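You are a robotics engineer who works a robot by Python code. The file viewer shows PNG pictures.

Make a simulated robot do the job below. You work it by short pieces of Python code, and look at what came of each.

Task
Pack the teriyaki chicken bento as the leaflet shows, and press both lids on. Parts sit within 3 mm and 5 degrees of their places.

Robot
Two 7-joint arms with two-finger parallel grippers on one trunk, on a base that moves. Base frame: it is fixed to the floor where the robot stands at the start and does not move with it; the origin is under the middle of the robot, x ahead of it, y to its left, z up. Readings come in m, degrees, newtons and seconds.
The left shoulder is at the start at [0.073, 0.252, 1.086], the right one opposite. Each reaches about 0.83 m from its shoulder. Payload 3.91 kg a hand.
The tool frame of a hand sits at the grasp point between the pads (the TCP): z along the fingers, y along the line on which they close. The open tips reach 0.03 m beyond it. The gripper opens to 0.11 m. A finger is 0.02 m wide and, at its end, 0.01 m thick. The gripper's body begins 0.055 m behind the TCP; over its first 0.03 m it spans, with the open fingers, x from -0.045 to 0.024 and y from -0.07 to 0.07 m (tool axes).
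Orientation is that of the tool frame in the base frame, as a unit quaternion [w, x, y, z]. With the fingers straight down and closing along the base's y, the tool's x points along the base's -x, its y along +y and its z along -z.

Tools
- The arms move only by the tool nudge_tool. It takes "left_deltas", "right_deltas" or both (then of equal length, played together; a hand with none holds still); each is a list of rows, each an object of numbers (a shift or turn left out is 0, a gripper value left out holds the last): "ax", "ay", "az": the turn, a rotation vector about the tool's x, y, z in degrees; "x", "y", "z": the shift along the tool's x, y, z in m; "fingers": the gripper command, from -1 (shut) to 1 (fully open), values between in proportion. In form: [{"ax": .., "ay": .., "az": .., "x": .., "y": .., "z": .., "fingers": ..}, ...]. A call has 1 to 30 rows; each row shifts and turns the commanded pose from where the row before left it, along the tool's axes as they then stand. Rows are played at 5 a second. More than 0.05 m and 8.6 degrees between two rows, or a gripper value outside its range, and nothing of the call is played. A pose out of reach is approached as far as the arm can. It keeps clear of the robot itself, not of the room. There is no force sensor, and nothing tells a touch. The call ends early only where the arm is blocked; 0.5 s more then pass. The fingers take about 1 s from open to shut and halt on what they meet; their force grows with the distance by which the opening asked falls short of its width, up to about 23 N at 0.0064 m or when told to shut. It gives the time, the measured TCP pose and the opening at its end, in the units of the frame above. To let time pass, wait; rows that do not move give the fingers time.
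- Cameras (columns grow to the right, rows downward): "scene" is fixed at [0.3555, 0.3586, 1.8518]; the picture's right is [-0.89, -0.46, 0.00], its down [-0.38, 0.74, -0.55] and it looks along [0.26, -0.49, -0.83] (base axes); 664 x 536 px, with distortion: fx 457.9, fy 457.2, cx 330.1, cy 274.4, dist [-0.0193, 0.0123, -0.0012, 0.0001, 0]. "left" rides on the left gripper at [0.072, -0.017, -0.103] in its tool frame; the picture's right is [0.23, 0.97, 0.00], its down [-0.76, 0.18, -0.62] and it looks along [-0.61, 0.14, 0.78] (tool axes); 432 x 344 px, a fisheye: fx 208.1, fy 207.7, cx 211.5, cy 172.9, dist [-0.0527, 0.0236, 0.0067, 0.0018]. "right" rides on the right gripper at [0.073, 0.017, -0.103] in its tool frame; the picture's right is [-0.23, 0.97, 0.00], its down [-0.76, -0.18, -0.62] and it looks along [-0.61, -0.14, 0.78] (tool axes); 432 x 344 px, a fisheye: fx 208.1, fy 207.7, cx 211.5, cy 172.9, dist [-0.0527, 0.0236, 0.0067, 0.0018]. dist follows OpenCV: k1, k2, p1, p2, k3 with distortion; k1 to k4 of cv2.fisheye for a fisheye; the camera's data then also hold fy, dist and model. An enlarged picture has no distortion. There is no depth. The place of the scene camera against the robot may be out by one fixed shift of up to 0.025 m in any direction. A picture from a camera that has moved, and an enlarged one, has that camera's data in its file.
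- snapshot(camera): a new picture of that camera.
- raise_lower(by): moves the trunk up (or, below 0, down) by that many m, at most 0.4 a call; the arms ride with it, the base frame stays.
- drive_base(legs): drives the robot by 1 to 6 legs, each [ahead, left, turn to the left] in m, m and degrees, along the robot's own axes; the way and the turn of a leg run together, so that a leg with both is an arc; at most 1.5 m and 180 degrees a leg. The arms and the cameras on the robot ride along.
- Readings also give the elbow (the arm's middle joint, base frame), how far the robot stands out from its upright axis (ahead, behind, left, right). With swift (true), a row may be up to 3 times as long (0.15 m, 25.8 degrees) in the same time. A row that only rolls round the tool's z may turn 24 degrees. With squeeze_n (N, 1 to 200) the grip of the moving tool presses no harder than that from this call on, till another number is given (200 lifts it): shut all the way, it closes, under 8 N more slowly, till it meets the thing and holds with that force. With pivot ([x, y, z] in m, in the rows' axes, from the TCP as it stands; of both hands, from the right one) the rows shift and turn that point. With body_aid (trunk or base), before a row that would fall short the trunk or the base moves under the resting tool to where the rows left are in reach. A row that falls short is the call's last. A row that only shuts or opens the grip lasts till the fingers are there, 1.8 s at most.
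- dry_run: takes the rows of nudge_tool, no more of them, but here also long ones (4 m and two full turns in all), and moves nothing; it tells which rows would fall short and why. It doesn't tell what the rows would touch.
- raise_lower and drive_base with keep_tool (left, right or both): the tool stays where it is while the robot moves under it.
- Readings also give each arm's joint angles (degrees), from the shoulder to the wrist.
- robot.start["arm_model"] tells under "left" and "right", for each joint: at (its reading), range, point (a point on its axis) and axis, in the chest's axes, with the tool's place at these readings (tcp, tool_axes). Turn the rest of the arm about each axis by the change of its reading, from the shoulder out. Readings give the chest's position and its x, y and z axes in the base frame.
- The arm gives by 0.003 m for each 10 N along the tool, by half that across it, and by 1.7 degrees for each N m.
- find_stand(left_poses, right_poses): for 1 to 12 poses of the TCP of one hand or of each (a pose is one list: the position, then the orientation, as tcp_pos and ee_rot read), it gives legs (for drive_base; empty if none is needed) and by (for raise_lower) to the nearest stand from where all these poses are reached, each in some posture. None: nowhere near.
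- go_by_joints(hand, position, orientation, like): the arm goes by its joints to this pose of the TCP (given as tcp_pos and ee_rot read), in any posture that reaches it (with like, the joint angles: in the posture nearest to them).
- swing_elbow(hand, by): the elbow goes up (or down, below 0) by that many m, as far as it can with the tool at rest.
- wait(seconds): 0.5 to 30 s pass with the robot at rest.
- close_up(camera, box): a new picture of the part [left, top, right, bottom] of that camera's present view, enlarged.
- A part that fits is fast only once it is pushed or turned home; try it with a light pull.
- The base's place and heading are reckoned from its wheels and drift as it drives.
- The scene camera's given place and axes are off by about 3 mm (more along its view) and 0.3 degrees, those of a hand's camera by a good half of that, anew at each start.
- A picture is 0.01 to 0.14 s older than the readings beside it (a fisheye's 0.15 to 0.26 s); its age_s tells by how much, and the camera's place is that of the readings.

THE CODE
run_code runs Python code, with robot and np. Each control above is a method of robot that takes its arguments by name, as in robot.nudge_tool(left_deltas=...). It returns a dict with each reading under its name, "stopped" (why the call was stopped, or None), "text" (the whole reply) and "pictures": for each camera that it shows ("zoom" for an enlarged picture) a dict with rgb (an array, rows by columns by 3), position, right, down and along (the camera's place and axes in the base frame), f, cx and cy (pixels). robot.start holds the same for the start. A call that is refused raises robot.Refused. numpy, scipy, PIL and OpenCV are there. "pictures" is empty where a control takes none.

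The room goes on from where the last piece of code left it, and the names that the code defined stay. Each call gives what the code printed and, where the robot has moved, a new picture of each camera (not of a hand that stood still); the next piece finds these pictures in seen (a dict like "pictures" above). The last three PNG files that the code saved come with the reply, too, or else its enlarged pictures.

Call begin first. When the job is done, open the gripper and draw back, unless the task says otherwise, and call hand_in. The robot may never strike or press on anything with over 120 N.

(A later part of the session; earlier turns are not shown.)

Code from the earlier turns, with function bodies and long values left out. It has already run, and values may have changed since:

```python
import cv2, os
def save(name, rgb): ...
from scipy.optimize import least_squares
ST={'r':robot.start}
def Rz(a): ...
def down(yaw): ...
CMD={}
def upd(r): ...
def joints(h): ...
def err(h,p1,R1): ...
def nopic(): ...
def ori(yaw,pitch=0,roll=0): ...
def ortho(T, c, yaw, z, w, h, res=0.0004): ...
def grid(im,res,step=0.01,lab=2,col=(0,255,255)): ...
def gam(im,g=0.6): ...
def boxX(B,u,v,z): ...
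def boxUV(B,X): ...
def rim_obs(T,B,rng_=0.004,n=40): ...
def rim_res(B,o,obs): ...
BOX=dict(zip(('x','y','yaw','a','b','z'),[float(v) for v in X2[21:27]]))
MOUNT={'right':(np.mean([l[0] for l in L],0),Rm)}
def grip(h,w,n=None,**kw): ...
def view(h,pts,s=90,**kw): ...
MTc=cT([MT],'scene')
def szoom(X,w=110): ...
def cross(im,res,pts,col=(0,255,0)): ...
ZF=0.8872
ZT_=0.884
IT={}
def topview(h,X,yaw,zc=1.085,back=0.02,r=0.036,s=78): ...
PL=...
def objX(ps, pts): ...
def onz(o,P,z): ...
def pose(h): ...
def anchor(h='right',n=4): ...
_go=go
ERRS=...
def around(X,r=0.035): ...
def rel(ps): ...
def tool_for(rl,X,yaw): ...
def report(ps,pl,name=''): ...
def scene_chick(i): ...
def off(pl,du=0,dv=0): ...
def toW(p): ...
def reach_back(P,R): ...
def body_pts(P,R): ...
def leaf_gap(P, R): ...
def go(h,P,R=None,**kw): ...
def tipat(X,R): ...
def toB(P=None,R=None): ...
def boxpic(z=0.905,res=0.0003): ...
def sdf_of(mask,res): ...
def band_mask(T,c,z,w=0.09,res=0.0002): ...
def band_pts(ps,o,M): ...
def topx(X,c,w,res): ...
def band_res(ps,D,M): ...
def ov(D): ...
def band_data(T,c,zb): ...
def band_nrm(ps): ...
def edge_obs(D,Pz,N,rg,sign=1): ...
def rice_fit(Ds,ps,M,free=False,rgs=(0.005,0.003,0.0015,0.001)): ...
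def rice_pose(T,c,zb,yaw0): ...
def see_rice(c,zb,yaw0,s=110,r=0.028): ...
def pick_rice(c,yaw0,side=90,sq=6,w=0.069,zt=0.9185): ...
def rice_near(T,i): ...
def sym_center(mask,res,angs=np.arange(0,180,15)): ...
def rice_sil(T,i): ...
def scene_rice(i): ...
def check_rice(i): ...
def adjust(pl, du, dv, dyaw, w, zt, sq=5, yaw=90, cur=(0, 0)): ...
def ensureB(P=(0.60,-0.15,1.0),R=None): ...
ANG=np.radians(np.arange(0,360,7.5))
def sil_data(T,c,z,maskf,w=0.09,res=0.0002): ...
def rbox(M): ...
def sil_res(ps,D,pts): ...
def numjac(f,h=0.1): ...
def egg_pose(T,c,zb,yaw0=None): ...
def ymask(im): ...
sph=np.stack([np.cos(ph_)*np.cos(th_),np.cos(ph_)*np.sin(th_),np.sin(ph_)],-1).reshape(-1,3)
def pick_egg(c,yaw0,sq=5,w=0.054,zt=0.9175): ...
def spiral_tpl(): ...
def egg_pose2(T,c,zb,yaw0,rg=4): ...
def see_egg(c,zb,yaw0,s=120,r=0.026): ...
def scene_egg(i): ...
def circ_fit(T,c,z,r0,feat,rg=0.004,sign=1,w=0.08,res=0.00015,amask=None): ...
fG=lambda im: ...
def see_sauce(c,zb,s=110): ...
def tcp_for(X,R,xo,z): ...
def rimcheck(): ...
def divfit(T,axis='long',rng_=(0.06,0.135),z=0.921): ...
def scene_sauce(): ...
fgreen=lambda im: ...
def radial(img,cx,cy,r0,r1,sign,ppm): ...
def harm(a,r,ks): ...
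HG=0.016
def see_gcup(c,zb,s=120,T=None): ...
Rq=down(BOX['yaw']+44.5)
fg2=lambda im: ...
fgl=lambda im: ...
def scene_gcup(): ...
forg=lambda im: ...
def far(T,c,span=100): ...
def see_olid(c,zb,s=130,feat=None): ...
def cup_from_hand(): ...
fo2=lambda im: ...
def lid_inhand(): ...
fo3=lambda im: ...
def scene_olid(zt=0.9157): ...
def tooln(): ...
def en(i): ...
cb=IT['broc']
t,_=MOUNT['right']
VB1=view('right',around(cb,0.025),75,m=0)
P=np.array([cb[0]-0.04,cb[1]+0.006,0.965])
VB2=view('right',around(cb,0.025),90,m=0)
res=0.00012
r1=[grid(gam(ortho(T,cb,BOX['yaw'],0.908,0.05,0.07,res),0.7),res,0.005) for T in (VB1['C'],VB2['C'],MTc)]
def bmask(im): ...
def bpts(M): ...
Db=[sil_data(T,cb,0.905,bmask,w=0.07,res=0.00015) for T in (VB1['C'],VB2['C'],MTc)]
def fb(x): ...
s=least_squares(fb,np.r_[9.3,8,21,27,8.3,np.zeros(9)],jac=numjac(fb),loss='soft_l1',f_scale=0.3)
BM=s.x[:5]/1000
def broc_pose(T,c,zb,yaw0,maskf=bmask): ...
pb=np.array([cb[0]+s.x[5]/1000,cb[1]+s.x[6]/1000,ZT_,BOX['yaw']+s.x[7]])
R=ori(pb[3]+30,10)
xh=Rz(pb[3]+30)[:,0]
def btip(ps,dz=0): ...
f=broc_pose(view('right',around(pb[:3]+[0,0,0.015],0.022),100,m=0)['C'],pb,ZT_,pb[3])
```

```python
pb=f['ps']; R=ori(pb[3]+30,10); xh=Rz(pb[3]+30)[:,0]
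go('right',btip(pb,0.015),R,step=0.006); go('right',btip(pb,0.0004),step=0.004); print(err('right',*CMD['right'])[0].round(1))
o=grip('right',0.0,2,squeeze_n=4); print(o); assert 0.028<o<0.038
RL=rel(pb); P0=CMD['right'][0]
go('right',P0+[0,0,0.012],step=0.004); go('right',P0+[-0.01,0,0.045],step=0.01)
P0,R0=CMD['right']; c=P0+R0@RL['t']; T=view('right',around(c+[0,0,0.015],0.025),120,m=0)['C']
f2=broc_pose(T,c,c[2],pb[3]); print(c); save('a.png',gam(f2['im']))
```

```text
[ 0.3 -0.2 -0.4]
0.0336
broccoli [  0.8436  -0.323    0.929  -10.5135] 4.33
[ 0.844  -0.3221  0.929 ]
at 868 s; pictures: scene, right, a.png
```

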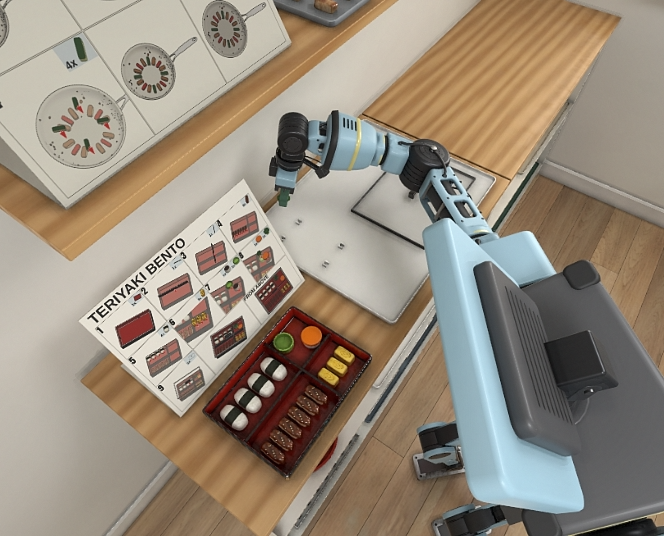

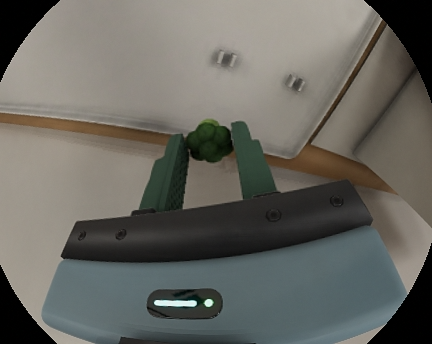

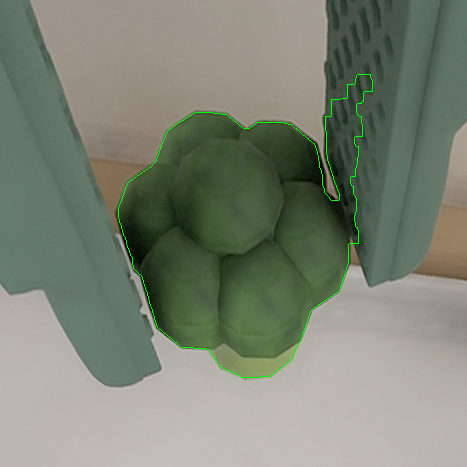

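```python
D=sil_data(T,c,c[2]+BM[2],bmask,w=0.07,res=0.00015); pts=bpts(BM); ok=(np.degrees(ANG)>25)&(np.degrees(ANG)<250)
f_=lambda x:sil_res([c[0]+x[0]/1000,c[1]+x[1]/1000,c[2],pb[3]+x[2]],D,pts)[ok]
s=least_squares(f_,np.zeros(3),jac=numjac(f_),loss='soft_l1',f_scale=0.3); print(s.x,s.fun.std())
RL=rel([c[0]+s.x[0]/2000,c[1]+s.x[1]/2000,c[2],pb[3]])
go('right',[0.78,-0.32,0.995],step=0.02); ensureB((0.61,-0.14,1.0)); print(joints('right'))
ZB=ZF+0.0023
P,R=tool_for(RL,boxX(BOX,*off(PL['gcup'],0.3,0.5),ZB),BOX['yaw'])
go('right',[P[0],P[1],1.01],R); ERRS[:]=ERRS[-1:]; go('right',[P[0],P[1],0.995],step=0.01); go('right',[P[0],P[1],0.98],step=0.01); anchor()
V=view('right',[boxX(BOX,u,v,0.91) for u in (0.03,0.15) for v in (-0.01,0.11)],90)
print('long',divfit(V['C'],rng_=(0.06,0.135))[0],'short',divfit(V['C'],'short',(0.008,0.04))[0], 'cam',boxUV(BOX,V['C'][0]['position']))
cc=boxX(BOX,*PL['sauce'],0.9157); g=circ_fit(V['C'],cc,0.9157,0.023,fo3,sign=-1,amask=far(V['C'],cc,110)); report(np.r_[g['c'],BOX['yaw']],PL['sauce'],f'hand olid r={g["r"]*1000:.2f} n={g["n"]}')
save('a.png',gam(ortho(V['C'],boxX(BOX,0.09,0.055,0),BOX['yaw'],0.9035,0.13,0.12,0.0002),0.7))
```

```text
[-0.8109 -0.5147 -0.8335] 0.14403717922818535
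[ 107.9   89.5  -54.   133.4   96.6 -102.    62.7]
anchor [ 0.2 -0.3 -0.1] [-0.21  0.06  0.11]
long 0.25 short -0.55 cam [ 0.1036 -0.014   1.0663]
hand olid r=22.89 n=73 du -0.4 dv 1.0 dyaw 0.0
at 876 s; pictures: scene, right, a.png
```

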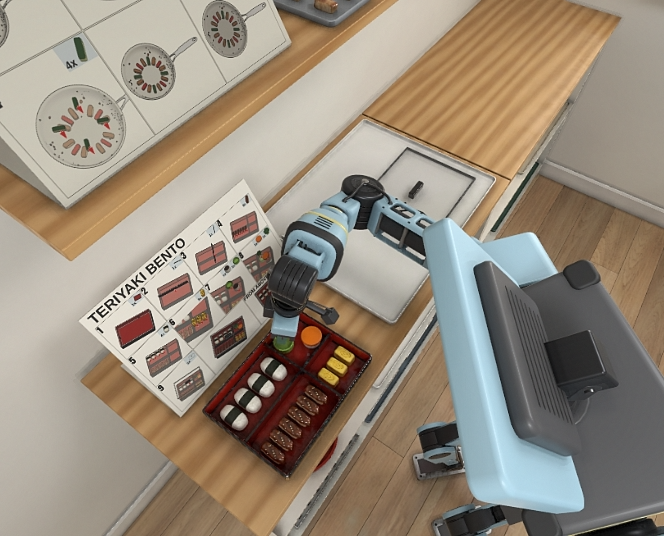

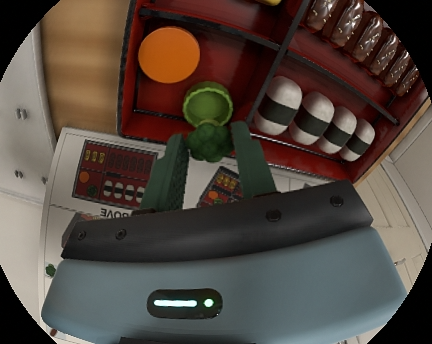

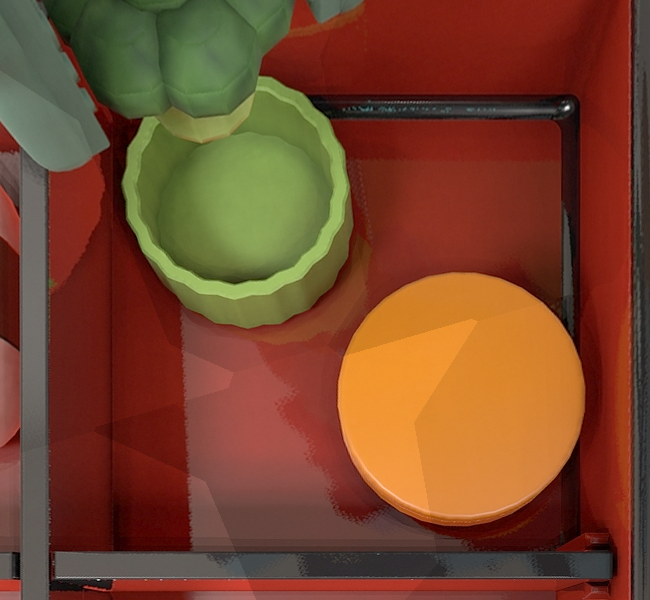

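```python
P,R=tool_for(RL,boxX(BOX,*off(PL['gcup'],0.4,1.0),ZB),BOX['yaw']+0.5)
go('right',P+[0,0,0.025],R,step=0.008); go('right',P+[0,0,0.005],step=0.005); print(err('right',*CMD['right'])[0].round(1))
for dz in (0.002,0.0005,-0.0005):
    go('right',P+[0,0,dz],step=0.001,free=False); print(dz,err('right',*CMD['right'])[0].round(1))
print(grip('right',0.0375,2))
go('right',P+[0,0,0.012],step=0.003); go('right',[P[0],P[1],0.99],step=0.012)
go('right',[0.60,-0.16,1.0],down(20))
scene_gcup(); scene_olid()
c=boxX(BOX,*PL['gcup'],ZB); T=szoom(c)
im=gam(ortho(T,c,BOX['yaw'],ZB+BM[2],0.06,0.06,0.0001),0.7)
X=onz(T[0]['position'],objX(np.r_[c,BOX['yaw']],bpts(BM)),ZB+BM[2]); q=(boxUV(BOX,X)[:,:2]-PL['gcup'])*[1,-1]/0.0001+299.5
cv2.polylines(im,[cv2.convexHull(np.int32(np.round(q)))],True,(255,0,255),1); save('a.png',grid(im,0.0001,0.005))
```

```text
[-0.7  0.6  0.6]
0.002 [-0.4 -0.3  0.2]
0.0005 [ 0.5 -0.8  0.7]
-0.0005 [ 0.4 -0.8  1.6]
0.0375
scene gcup r=22.45 n=60 du 1.2 dv 1.9 dyaw 0.0
scene olid r=23.04 n=67 du -0.5 dv 0.2 dyaw 0.0
at 885 s; pictures: scene, right, a.png
```

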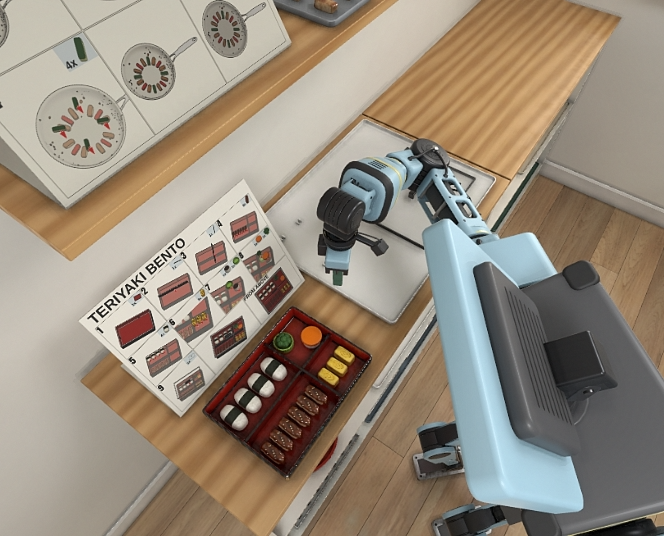

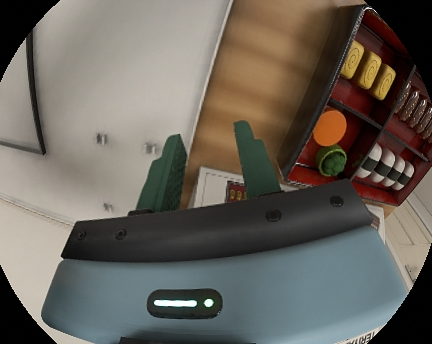

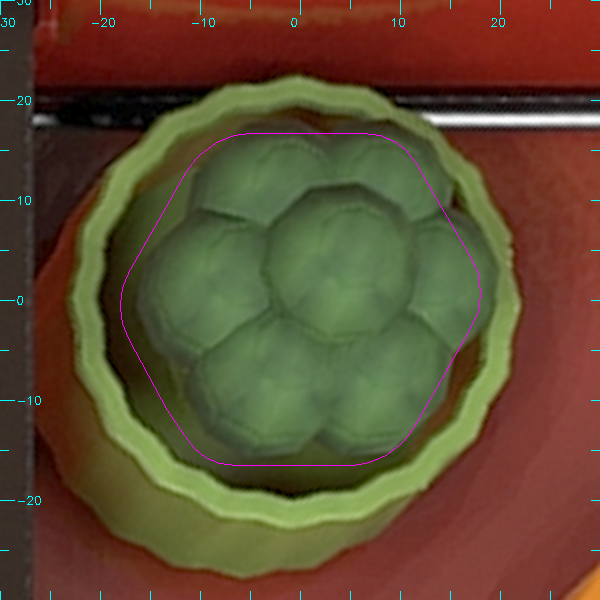

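```python
grip('right',0.11)
R=down(BOX['yaw']+100); t,_=MOUNT['right']; P=boxX(BOX,0.078,0.072,1.085)-R@t; print(P,leaf_gap(P,R))
go('right',[0.60,0.0,1.0],down(50)); go('right',P,R)
V=view('right',[boxX(BOX,u,v,0.91) for u in (0.03,0.11) for v in (-0.01,0.115)],80); C=V['C']
print('long',divfit(C,rng_=(0.05,0.09))[0],'short',divfit(C,'short',(0.03,0.09))[0], 'cam',boxUV(BOX,C[0]['position']))
ob=rim_obs(C,BOX,0.003,80); r_=rim_res(BOX,C[0]['position'],ob); sd=np.array([s for s,_ in ob]); print({k:(int((sd==k).sum()),round(float(np.median(r_[sd==k])*1000),2)) for k in set(sd)})
c=boxX(BOX,*PL['gcup'],ZF+HG); g=circ_fit(C,c,ZF+HG,0.0235,fgl,sign=-1,rg=0.003); report(np.r_[g['c'],BOX['yaw']],PL['gcup'],f'hand gcup r={g["r"]*1000:.2f} n={g["n"]}')
im=gam(ortho(C,c,BOX['yaw'],ZB+BM[2],0.07,0.07,0.0001),0.7)
X=onz(C[0]['position'],objX(np.r_[c[:2],ZB,BOX['yaw']],bpts(BM)),ZB+BM[2]); q=(boxUV(BOX,X)[:,:2]-PL['gcup'])*[1,-1]/0.0001+349.5
cv2.polylines(im,[cv2.convexHull(np.int32(np.round(q)))],True,(255,0,255),1); save('a.png',grid(im,0.0001,0.005))
```

```text
[0.6564 0.0823 0.9847] 0.07298509522760485
long 0.75 short -1.55 cam [0.078 0.072 1.085]
{np.int64(2): (24, -0.55)}
hand gcup r=22.26 n=107 du -0.2 dv 1.7 dyaw 0.0
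at 890 s; pictures: scene, right, a.png
```

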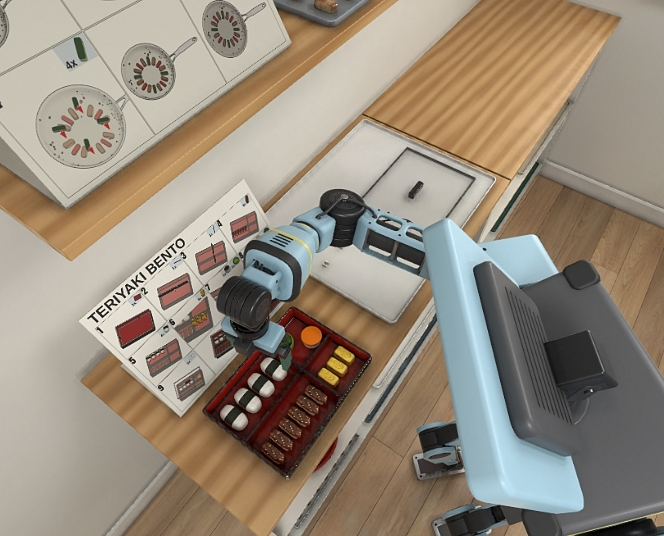

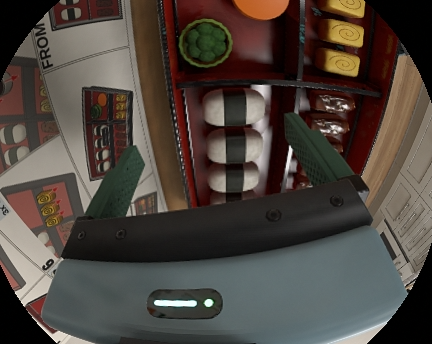

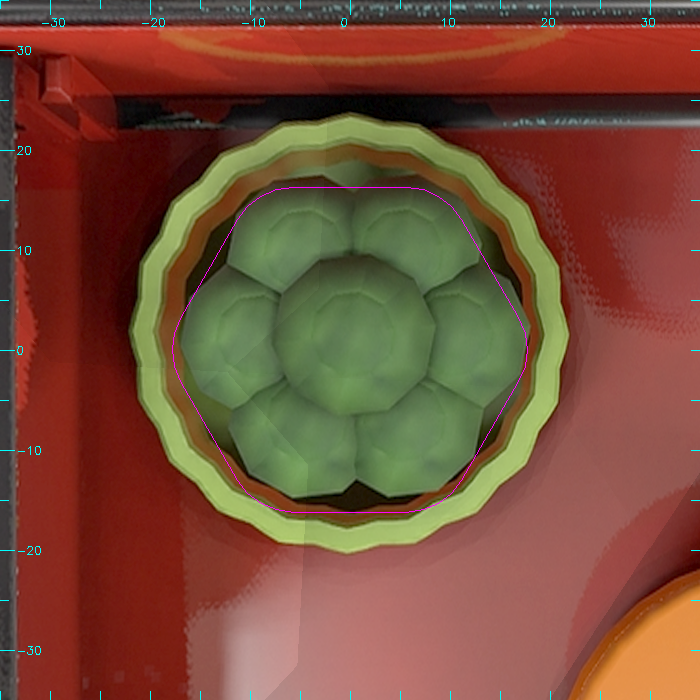

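```python
def slide_gcup(cur_mm,d_mm):
    cur=boxX(BOX,*off(PL['gcup'],*cur_mm),ZF); grip('right',0.0495)
    P=tcp_for(cur,Rq,-0.0058,0.928)
    go('right',[P[0],P[1],0.99],Rq); ERRS[:]=ERRS[-1:]; go('right',[P[0],P[1],0.975],step=0.01); go('right',[P[0],P[1],0.965],step=0.01); anchor()
    C=view('right',around(cur+[0,0,HG],0.026),120,m=0)['C']
    g=circ_fit(C,cur,ZF+HG,0.0225,fgl,sign=-1,rg=0.002,amask=lambda a:far(C,cur,110)(a)&~far(C,cur,35)(a)); report(np.r_[g['c'],BOX['yaw']],PL['gcup'],f'hand gcup r={g["r"]*1000:.2f} n={g["n"]}')
    c=cur if abs(g['r']-0.0224)>0.0005 or np.linalg.norm(g['c'][:2]-cur[:2])>0.002 else (g['c']+cur)/2
    P=tcp_for(c,Rq,-0.0058,0.9283)
    go('right',P+[0,0,0.012],step=0.008); go('right',P,step=0.004); print(err('right',*CMD['right'])[0].round(1),grip('right',0,1,squeeze_n=4))
    dl=boxX(BOX,d_mm[0]/1000,d_mm[1]/1000,0)-boxX(BOX,0,0,0)
    go('right',P+dl+[0,0,0.0005],step=0.0007); go('right',P+dl,step=0.001,free=False)
    print(grip('right',0.0479,1)); go('right',P+dl+[0,0,0.015],step=0.004); go('right',[P[0],P[1],0.995],step=0.012)
def scene_broc():
    c=boxX(BOX,*PL['gcup'],ZB); T=szoom(c); im=gam(ortho(T,c,BOX['yaw'],ZB+BM[2],0.06,0.06,0.00012),0.7)
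    X=onz(T[0]['position'],objX(np.r_[c,BOX['yaw']],bpts(BM)),ZB+BM[2]); q=(boxUV(BOX,X)[:,:2]-PL['gcup'])*[1,-1]/0.00012+249.5
    cv2.polylines(im,[cv2.convexHull(np.int32(np.round(q)))],True,(255,0,255),1); return grid(im,0.00012,0.005)
slide_gcup((1.2,1.8),(-1.4,-1.6))
go('right',[0.60,-0.16,1.0]); scene_gcup(); scene_olid(); save('a.png',scene_broc())
```

```text
anchor [-1.1  0.1  0.7] [ 0.18 -0.18  0.13]
hand gcup r=22.39 n=47 du 0.7 dv 0.8 dyaw 0.0
[ 0.7 -0.8  0.2] 0.0446
0.0479
scene gcup r=22.45 n=60 du 0.6 dv 1.5 dyaw 0.0
scene olid r=23.06 n=67 du -0.4 dv 0.4 dyaw 0.0
at 909 s; pictures: scene, right, a.png
```

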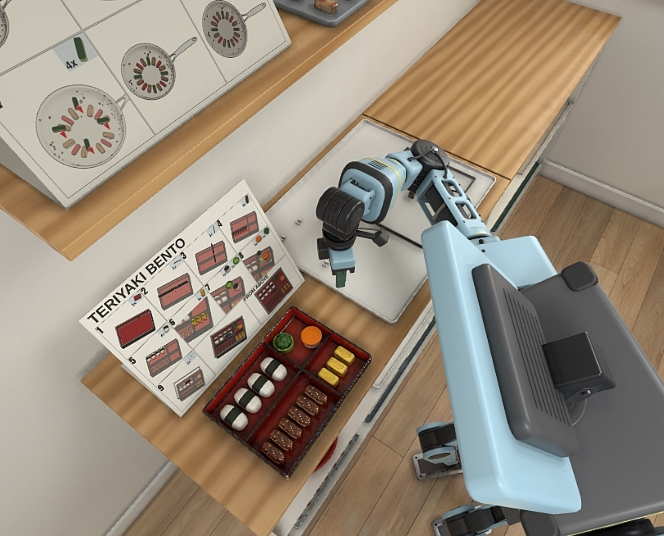

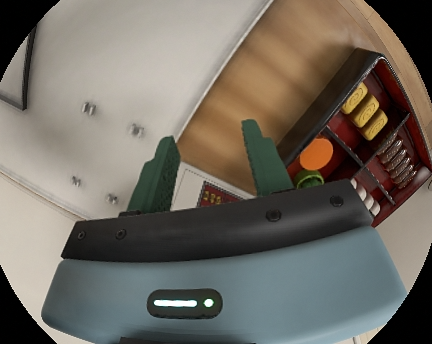

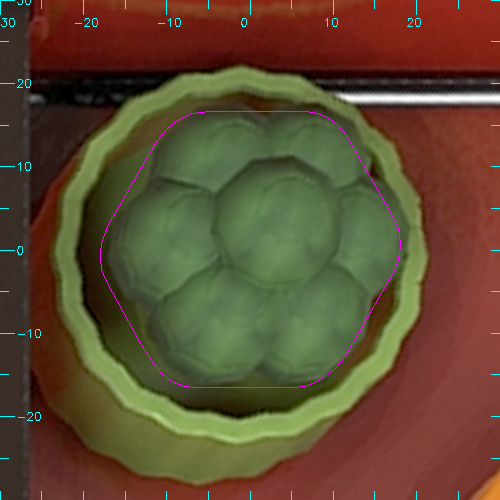

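```python
slide_gcup((0.0,0.6),(-0.6,-1.4))
go('right',[0.60,-0.25,1.0]); scene_gcup(); scene_olid(); a=scene_broc()
for i in range(6): scene_chick(i)
for i in range(4): scene_rice(i)
for i in range(3): scene_egg(i)
TS,im=boxpic(); save('a.png',a); save('b.png',im)
```

```text
anchor [ 1.1 -1.1 -0.9] [ 0.02 -0.19 -0.17]
hand gcup r=22.47 n=46 du 0.0 dv 1.2 dyaw 0.0
[0.6 0.7 0.1] 0.0446
0.0481
scene gcup r=22.39 n=60 du -0.7 dv -0.9 dyaw 0.0
scene olid r=23.05 n=67 du -0.4 dv 0.4 dyaw 0.0
scene ch0 n=7 rms=0.27 du 0.5 dv -0.3 dyaw -2.0
scene ch1 n=7 rms=0.27 du 0.7 dv 1.2 dyaw -1.3
scene ch2 n=7 rms=0.28 du 0.4 dv 1.1 dyaw -1.5
scene ch3 n=7 rms=0.26 du 0.4 dv 0.9 dyaw -1.4
scene ch4 n=7 rms=0.27 du 0.6 dv 0.5 dyaw -1.3
scene ch5 n=7 rms=0.26 du -0.3 dv -0.4 dyaw -1.1
scene rice0 dyaw -0.3
  outline rice0 du 0.6 dv 1.1 asym 0.26 size 32.7 x 61.6
scene rice1 dyaw 0.8
  outline rice1 du 0.3 dv 0.9 asym 0.22 size 34.3 x 62.2
scene rice2 dyaw -0.9
  outline rice2 du -1.0 dv 0.1 asym 0.13 size 34.8 x 61.6
scene rice3 dyaw 0.2
  outline rice3 du -0.4 dv 0.5 asym 0.30 size 34.8 x 62.1
scene egg0 q=0.2199999988079071 du -1.1 dv 1.0 dyaw -0.3
scene egg1 q=0.2199999988079071 du -0.8 dv 0.0 dyaw 1.5
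scene egg2 q=0.2199999988079071 du -0.6 dv 1.5 dyaw -0.7
box d(mm) [ 0.11 -0.05] 0.01
at 923 s; pictures: scene, right, a.png, b.png
```

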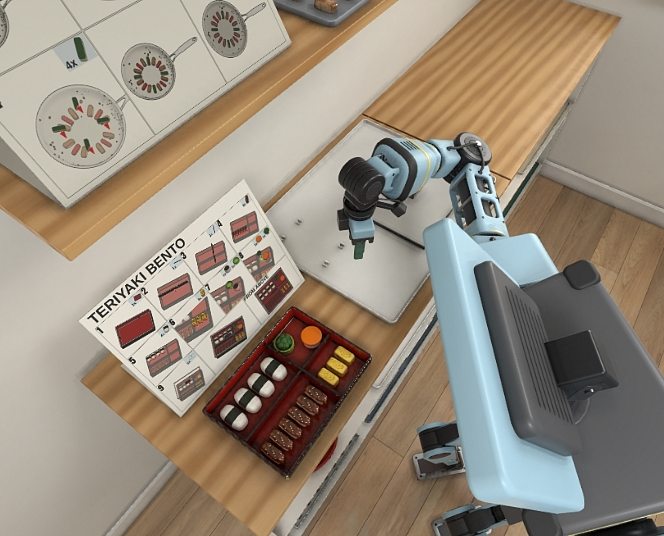

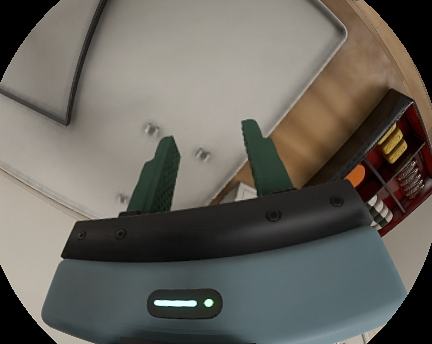

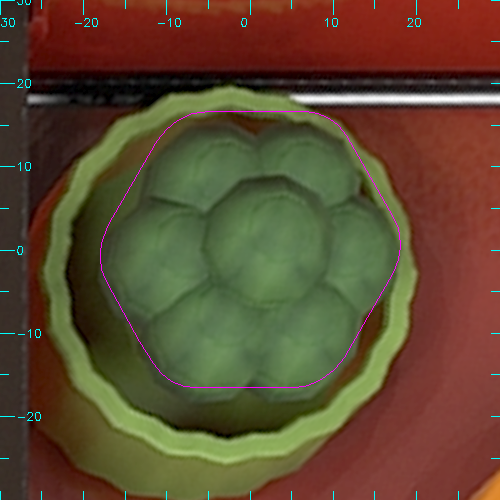

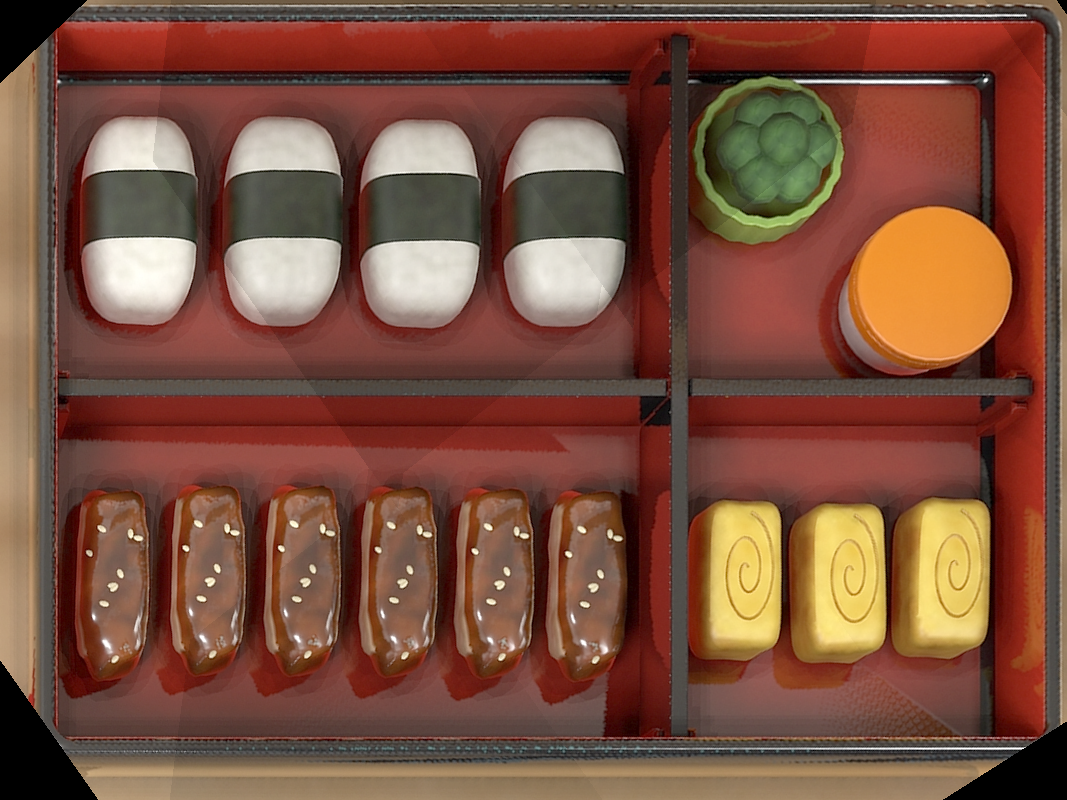

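```python
def probe(X,zc,depth=0.006,R=None,pre=0.004,stepz=0.002):
    R=CMD['right'][1] if R is None else R
    go('right',[X[0],X[1],zc+0.03],R); ERRS[:]=ERRS[-1:]; go('right',[X[0],X[1],zc+0.018],step=0.008); go('right',[X[0],X[1],zc+pre+0.003],step=0.005); anchor()
    log=[]
    for z in np.arange(zc+pre,zc-depth-1e-6,-stepz):
        _go('right',[X[0],X[1],z],R,step=0.001,quiet=True); log.append((round(float(z)*1000,1),round(float(pose('right')[0][2])*1000,1)))
    print(log); go('right',[X[0],X[1],zc+0.005],step=0.004,free=False); go('right',[X[0],X[1],zc+0.03],step=0.012)
grip('right',0,1,squeeze_n=10); R=down(BOX['yaw']+90)
go('right',[0.60,-0.10,1.0],R)
for uv,dp in [((0.0403,0),0.007),((-0.10,0),0.005),((0.11,-0.003),0.002),((0.0403,-0.075),0.002)]:
    probe(boxX(BOX,*uv,0),0.951,dp,R,pre=0.003)
go('right',[0.60,-0.25,1.0])
TS2,im=boxpic()
print(divfit(TS,rng_=(-0.11,-0.035))[0],divfit(TS2,rng_=(-0.11,-0.035))[0],divfit(TS,rng_=(0.06,0.135))[0],divfit(TS2,rng_=(0.06,0.135))[0],divfit(TS,'short',(-0.09,-0.02))[0],divfit(TS2,'short',(-0.09,-0.02))[0],divfit(TS,'short',(0.02,0.09))[0],divfit(TS2,'short',(0.02,0.09))[0])
nopic()
```

```text
anchor [-0.1  1.2  0.5] [-0.02  0.14 -0.39]
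[(954.0, 953.3), (952.0, 953.6), (950.0, 950.9), (948.0, 950.8), (946.0, 950.8), (944.0, 950.8)]
anchor [-0.   0.2  0.7] [ 0.09  0.13 -0.36]
[(954.0, 954.2), (952.0, 951.7), (950.0, 951.8), (948.0, 951.7), (946.0, 951.6)]
anchor [-0.2  0.3 -1.1] [-0.02  0.08 -0.34]
[(954.0, 955.8), (952.0, 951.8), (950.0, 950.5)]
anchor [0.3 0.  0.8] [-0.02  0.14 -0.36]
[(954.0, 955.4), (952.0, 952.4), (950.0, 950.9)]
box d(mm) [ 0.11 -0.06] 0.01
-0.75 -0.8500000000000001 -0.75 -0.75 -0.9500000000000001 -0.9500000000000001 -1.05 -1.05
at 963 s; pictures: scene, right
```

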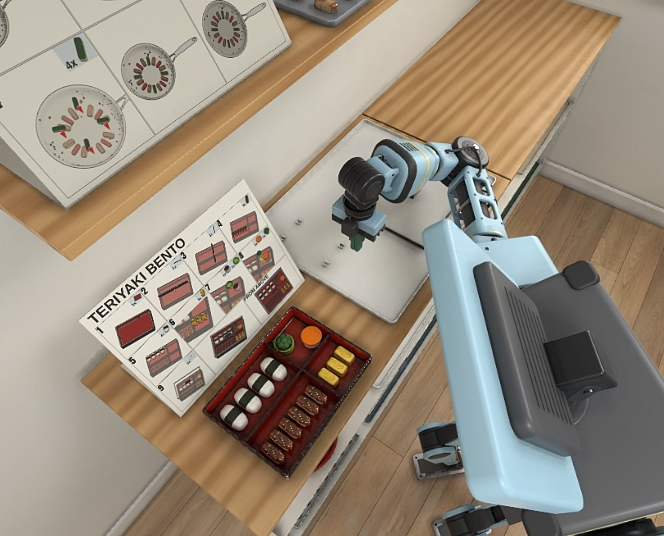

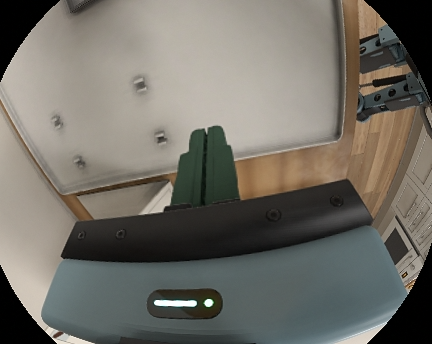

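```python
grip('right',0.11); hc=IT['handle']
go('right',[0.62,-0.40,1.0],down(82)); 
VH1=topview('right',hc,82,zc=1.10,back=0.0,r=0.04,s=100); print(joints('right'))
go('right',[hc[0],hc[1],0.985],down(82)); VH2=view('right',around(hc,0.04),100,m=0)
res=0.00015
r1=[grid(gam(ortho(T,hc,-8,0.915,0.08,0.05,res),0.55),res,0.005) for T in (VH1['C'],VH2['C'],MTc)]
save('a.png',np.vstack([np.hstack(r1[:2]),np.hstack([r1[2],r1[2]*0])]))
for T in (VH1['C'],VH2['C'],MTc): print((T[0]['position']-hc)@Rz(-8))
LID0=dict(x=hc[0],y=hc[1],yaw=-8.0)
r2=[grid(gam(ortho(MTc,boxX(LID0,su*0.154,sv*0.114,0),-8,0.895,0.04,0.04,0.00015),0.6),0.00015,0.005) for sv in (1,-1) for su in (-1,1)]
save('b.png',np.hstack(r2))
```

```text
[109.5 138.  -69.9 111.3 102.9 -98.3 -65.7]
[0.    0.    0.185]
[-0.0182 -0.071   0.1703]
[-0.3266  0.87    0.9239]
at 970 s; pictures: scene, right, a.png, b.png
```

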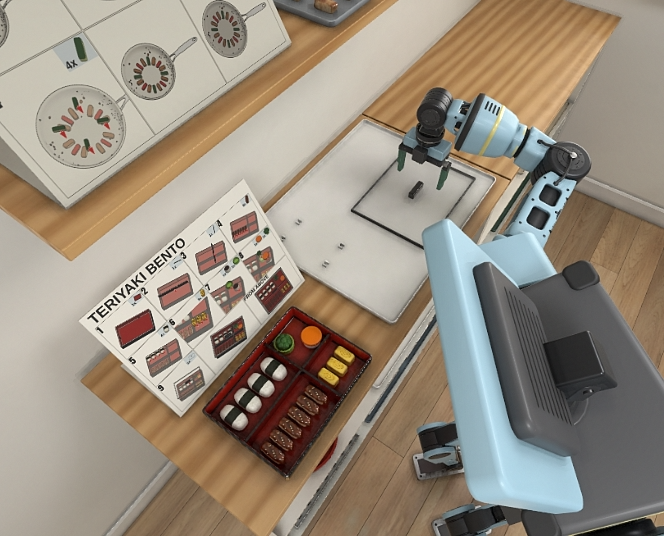

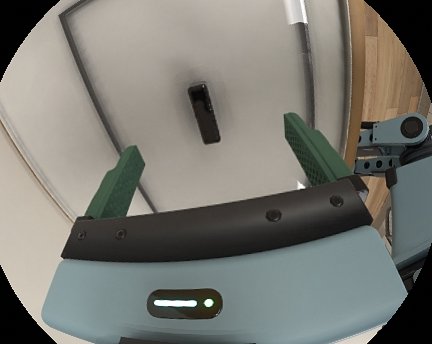

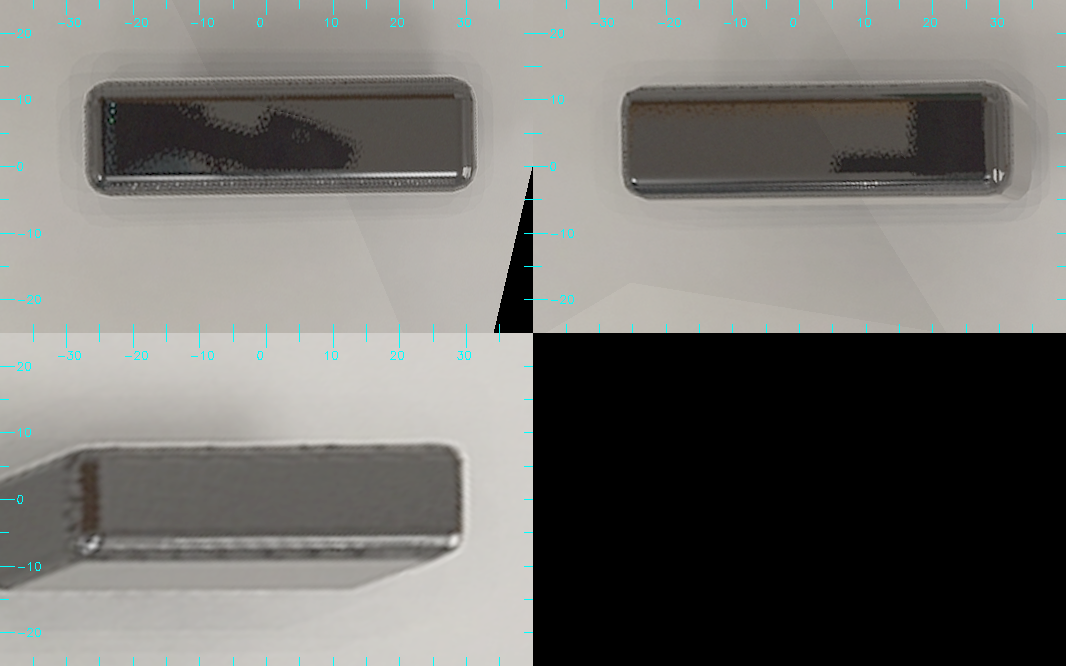

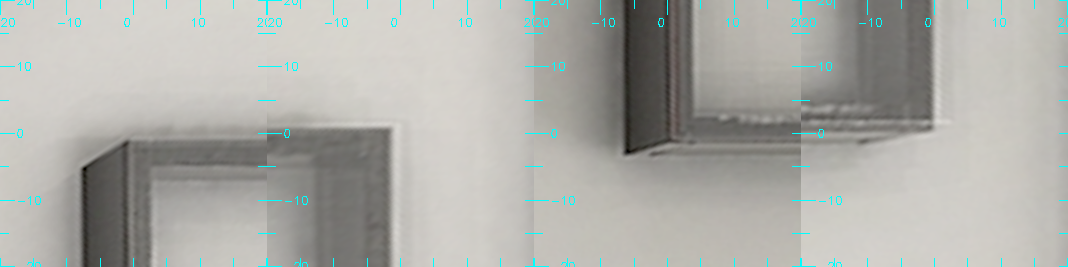

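```python
hcH=boxX(LID0,0.0022,0.0043,0); R=down(90-7.3)
grip('right',0.03)
go('right',[hcH[0],hcH[1],0.96],R,step=0.012)
C=view('right',around(hcH+[0,0,0.913],0.035),120,m=0)['C']
im=gam(ortho(C,hcH,-7.3,0.9125,0.08,0.04,0.00012),0.55); save('a.png',cross(grid(im,0.00012,0.005),0.00012,[(a,b) for a in (-0.025,0,0.025) for b in (-0.0085,0.0085)]+[(-0.029,0),(0.029,0)]))
```

```text
at 975 s; pictures: scene, right, a.png
```

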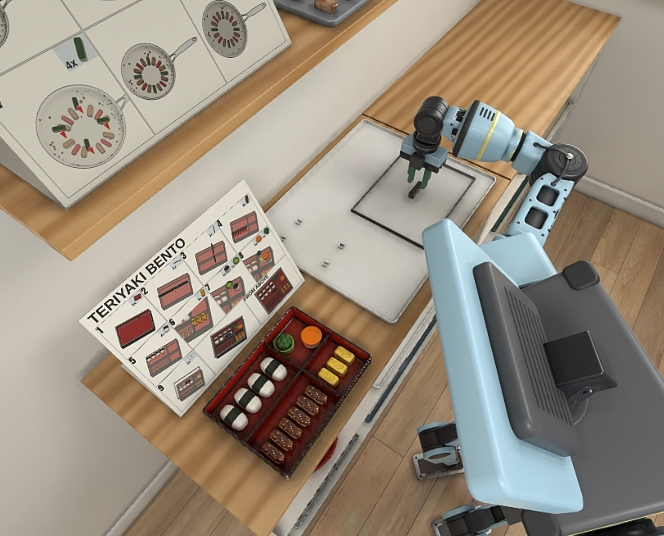

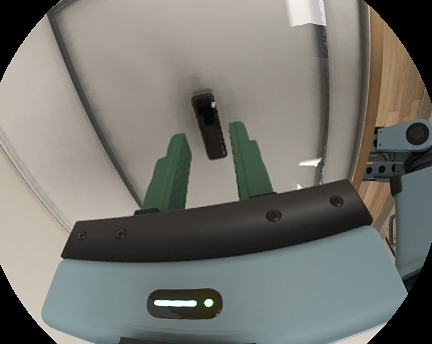

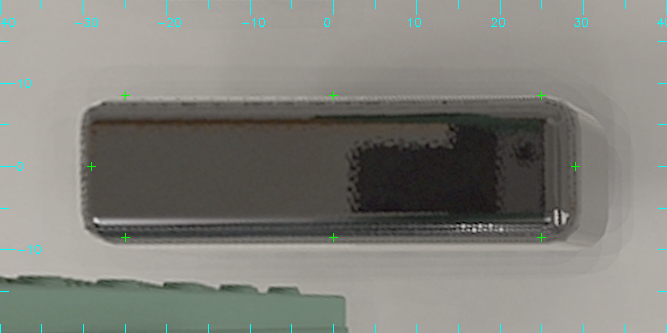

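```python
hcH=hcH+Rz(-7.3)@[-0.0004,0.0003,0]; R=down(90-7.5); ZG=0.9275
go('right',[hcH[0],hcH[1],0.945],R,step=0.01); go('right',[hcH[0],hcH[1],ZG],step=0.005); zg_read=pose('right')[0][2]; print(zg_read)
print(grip('right',0.0,2,squeeze_n=200))
go('right',[hcH[0],hcH[1],0.94],step=0.003); go('right',[hcH[0],hcH[1],1.0],step=0.012); print(ST['r']['right_opening'],joints('right'))
```

```text
0.9257
0.0178
0.0178 [111.8 142.6 -72.8 103.2  99.9 -99.9 -79.3]
at 981 s; pictures: scene, right
```

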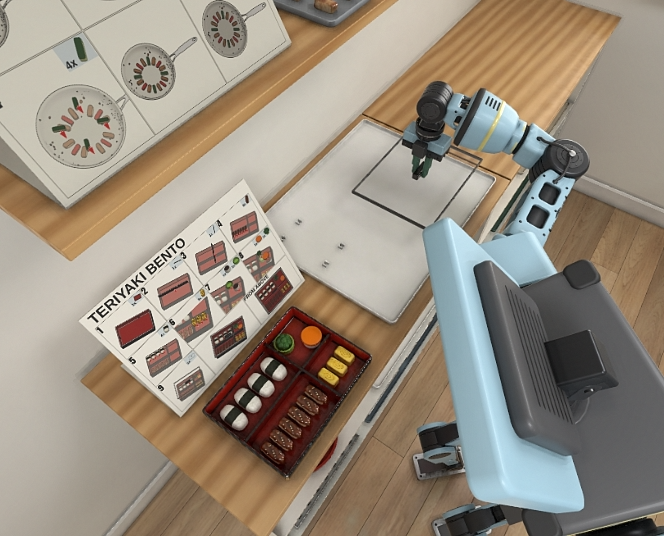

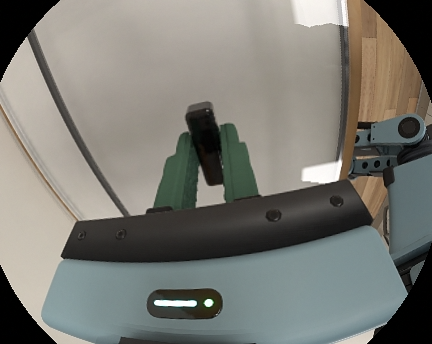

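```python
Rl=down(BOX['yaw']+90)
for p in ([0.58,-0.38,0.995],[0.585,-0.2,0.995],[0.585,-0.05,0.995]):
    go('right',p,Rl,step=0.02); print(joints('right'))
Pc=boxX(BOX,0,0,0.995); go('right',Pc,step=0.02); ERRS[:]=ERRS[-1:]; go('right',[Pc[0],Pc[1],0.988],step=0.005); go('right',[Pc[0],Pc[1],0.982],step=0.005); anchor(); print(joints('right'))
DZL=0.9263-0.8935   # TCP above the lid's top face
def lidcorners(zt,res=0.00012,w=0.036,which=((-1,1),(1,1),(-1,-1),(1,-1))):
    ims=[]
    for su,sv in which:
        c=boxX(BOX,su*0.154,sv*0.114,zt); im=gam(ortho(szoom(c),c,BOX['yaw'],zt,w,w,res),0.6); ims.append(cross(grid(im,res,0.002,2),res,[(0,0)]))
    return np.hstack(ims)
save('a.png',lidcorners(CMD['right'][0][2]-DZL))
```

```text
[106.8 132.1 -65.4 125.4 106.2 -95.9 -45.8]
[  98.4  101.6  -48.5  133.6  107.1 -100.6   -6.7]
[ 112.1   67.2  -59.   125.2  100.9 -110.3   17.1]
anchor [-0.8  0.3  0.2] [ 0.06  0.05 -0.18]
[ 121.6   43.3  -77.4  107.    94.8 -102.5   22.5]
at 991 s; pictures: scene, right, a.png
```

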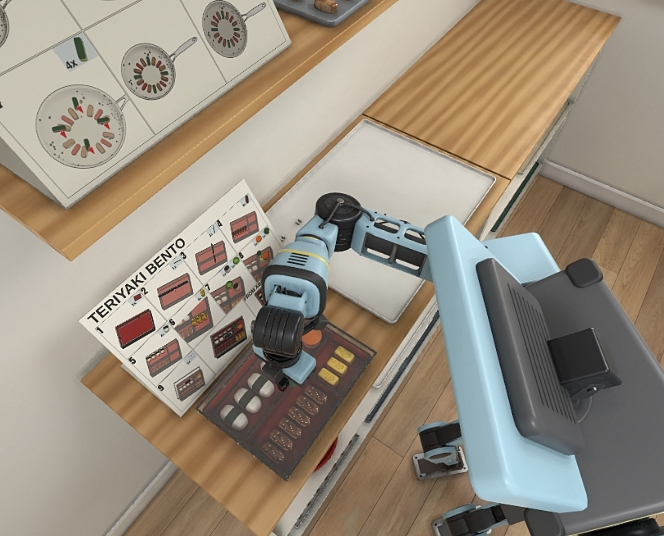

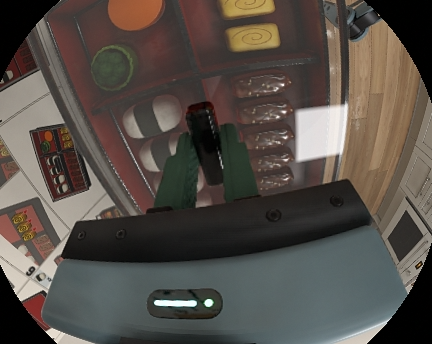

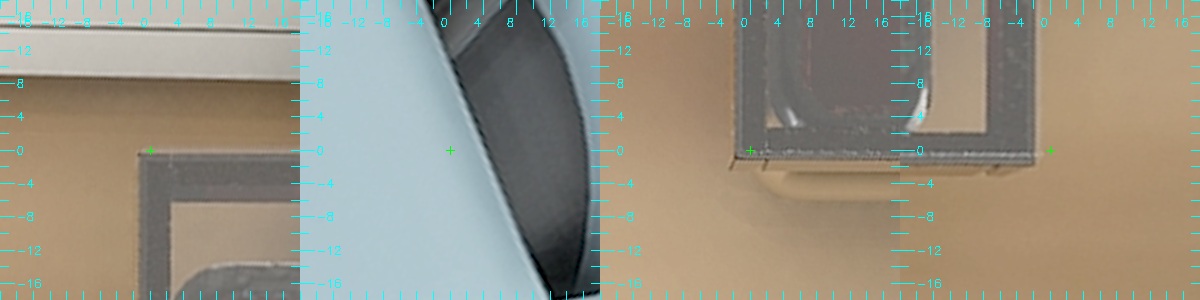

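```python
LO=np.array([1.5,0.7]); LY=0.1
def lidgo(z,**kw): go('right',boxX(BOX,LO[0]/1000,LO[1]/1000,z),down(BOX['yaw']+90+LY),**kw)
lidgo(0.978,step=0.003); lidgo(0.971,step=0.002); print(pose('right')[0][2])
W3=((-1,1),(-1,-1),(1,-1))
a=lidcorners(0.971-DZL,res=0.00008,w=0.028,which=W3); save('a.png',a)
```

```text
0.9706
at 993 s; pictures: scene, right, a.png
```

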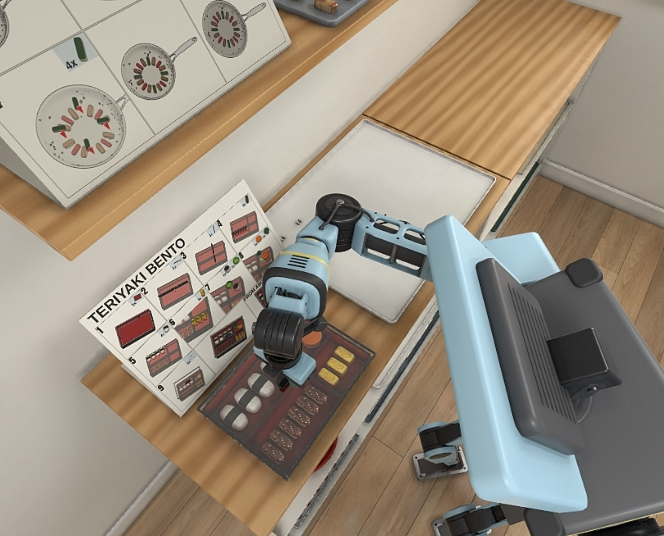

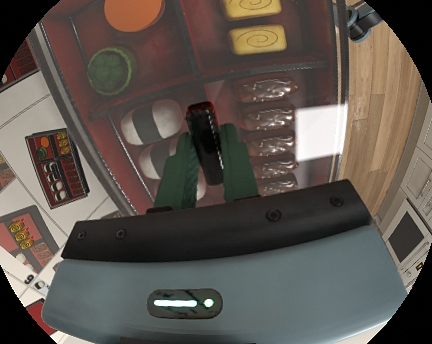

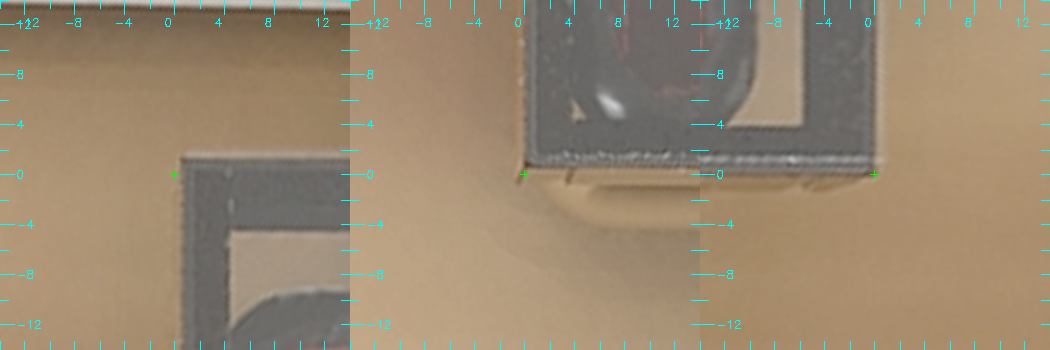

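```python
LO=np.array([1.3,0.1]); LY=0.17
lidgo(0.9695,step=0.001); a=lidcorners(0.9695-DZL,res=0.00008,w=0.024,which=W3)
log=[]
for z in (0.9675,0.9655,0.9635):
    lidgo(z,step=0.001,free=False); e=err('right',*CMD['right']); log.append((z,e[0].round(1),e[1].round(2))); print(log[-1])
    if e[0][2]>2: break
b=lidcorners(z-DZL,res=0.00008,w=0.024,which=W3); save('a.png',np.vstack([a,b]))
```

```text
(0.9675, array([ 0.2, -0.5,  0.7]), array([ 0.24, -0.1 , -0.1 ]))
(0.9655, array([-0.3,  1. , -0.5]), array([ 0.48, -0.19, -0.1 ]))
(0.9635, array([ 0.2,  0.5, -0.7]), array([ 0.32, -0.02, -0.1 ]))
at 996 s; pictures: scene, right, a.png
```

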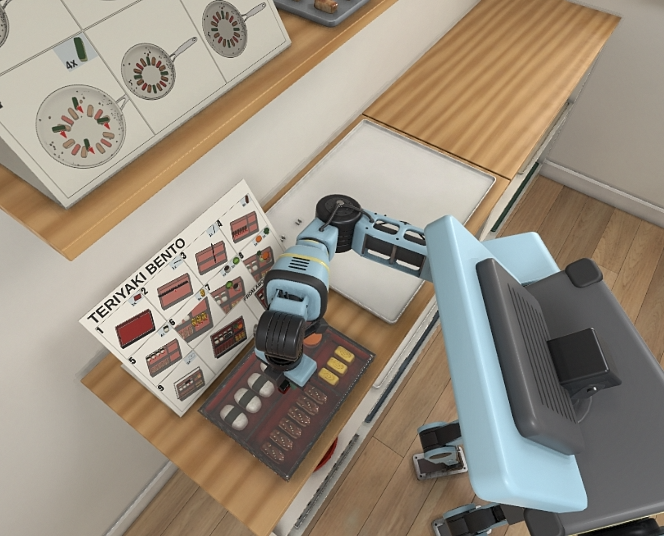

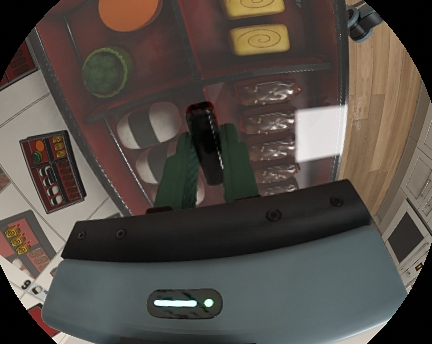

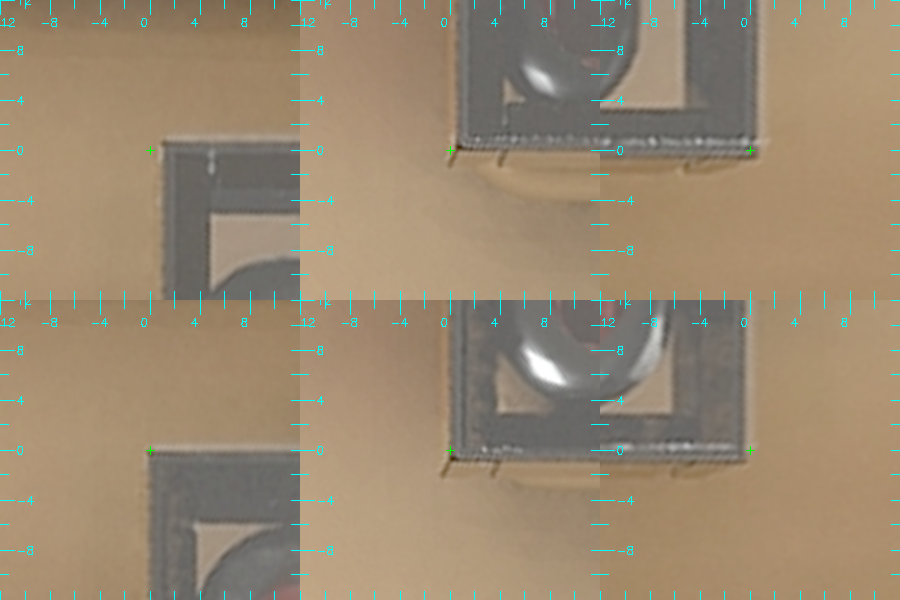

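```python
for z in (0.962,0.9605,0.959,0.957,0.955,0.953):
    _go('right',boxX(BOX,LO[0]/1000,LO[1]/1000,z),CMD['right'][1],step=0.001,quiet=True); e=err('right',*CMD['right']); print(z,pose('right')[0][2],e[0].round(1),e[1].round(2))
upd(robot.wait(seconds=0.7))
save('a.png',lidcorners(0.9285,res=0.00008,w=0.024,which=W3))
```

```text
0.962 0.9615 [-0.2 -1.5 -0.5] [ 0.32 -0.02 -0.1 ]
0.9605 0.961 [-0.1 -1.4  0.5] [ 0.   0.  -0.1]
0.959 0.961 [-0.1 -1.4  2. ] [ 0.   0.  -0.1]
0.957 0.961 [-0.1 -1.4  4. ] [ 0.   0.  -0.1]
0.955 0.961 [-0.1 -1.4  6. ] [ 0.   0.  -0.1]
0.953 0.961 [-0.1 -1.4  8. ] [-0.01 -0.16 -0.26]
at 1000 s; pictures: scene, a.png
```

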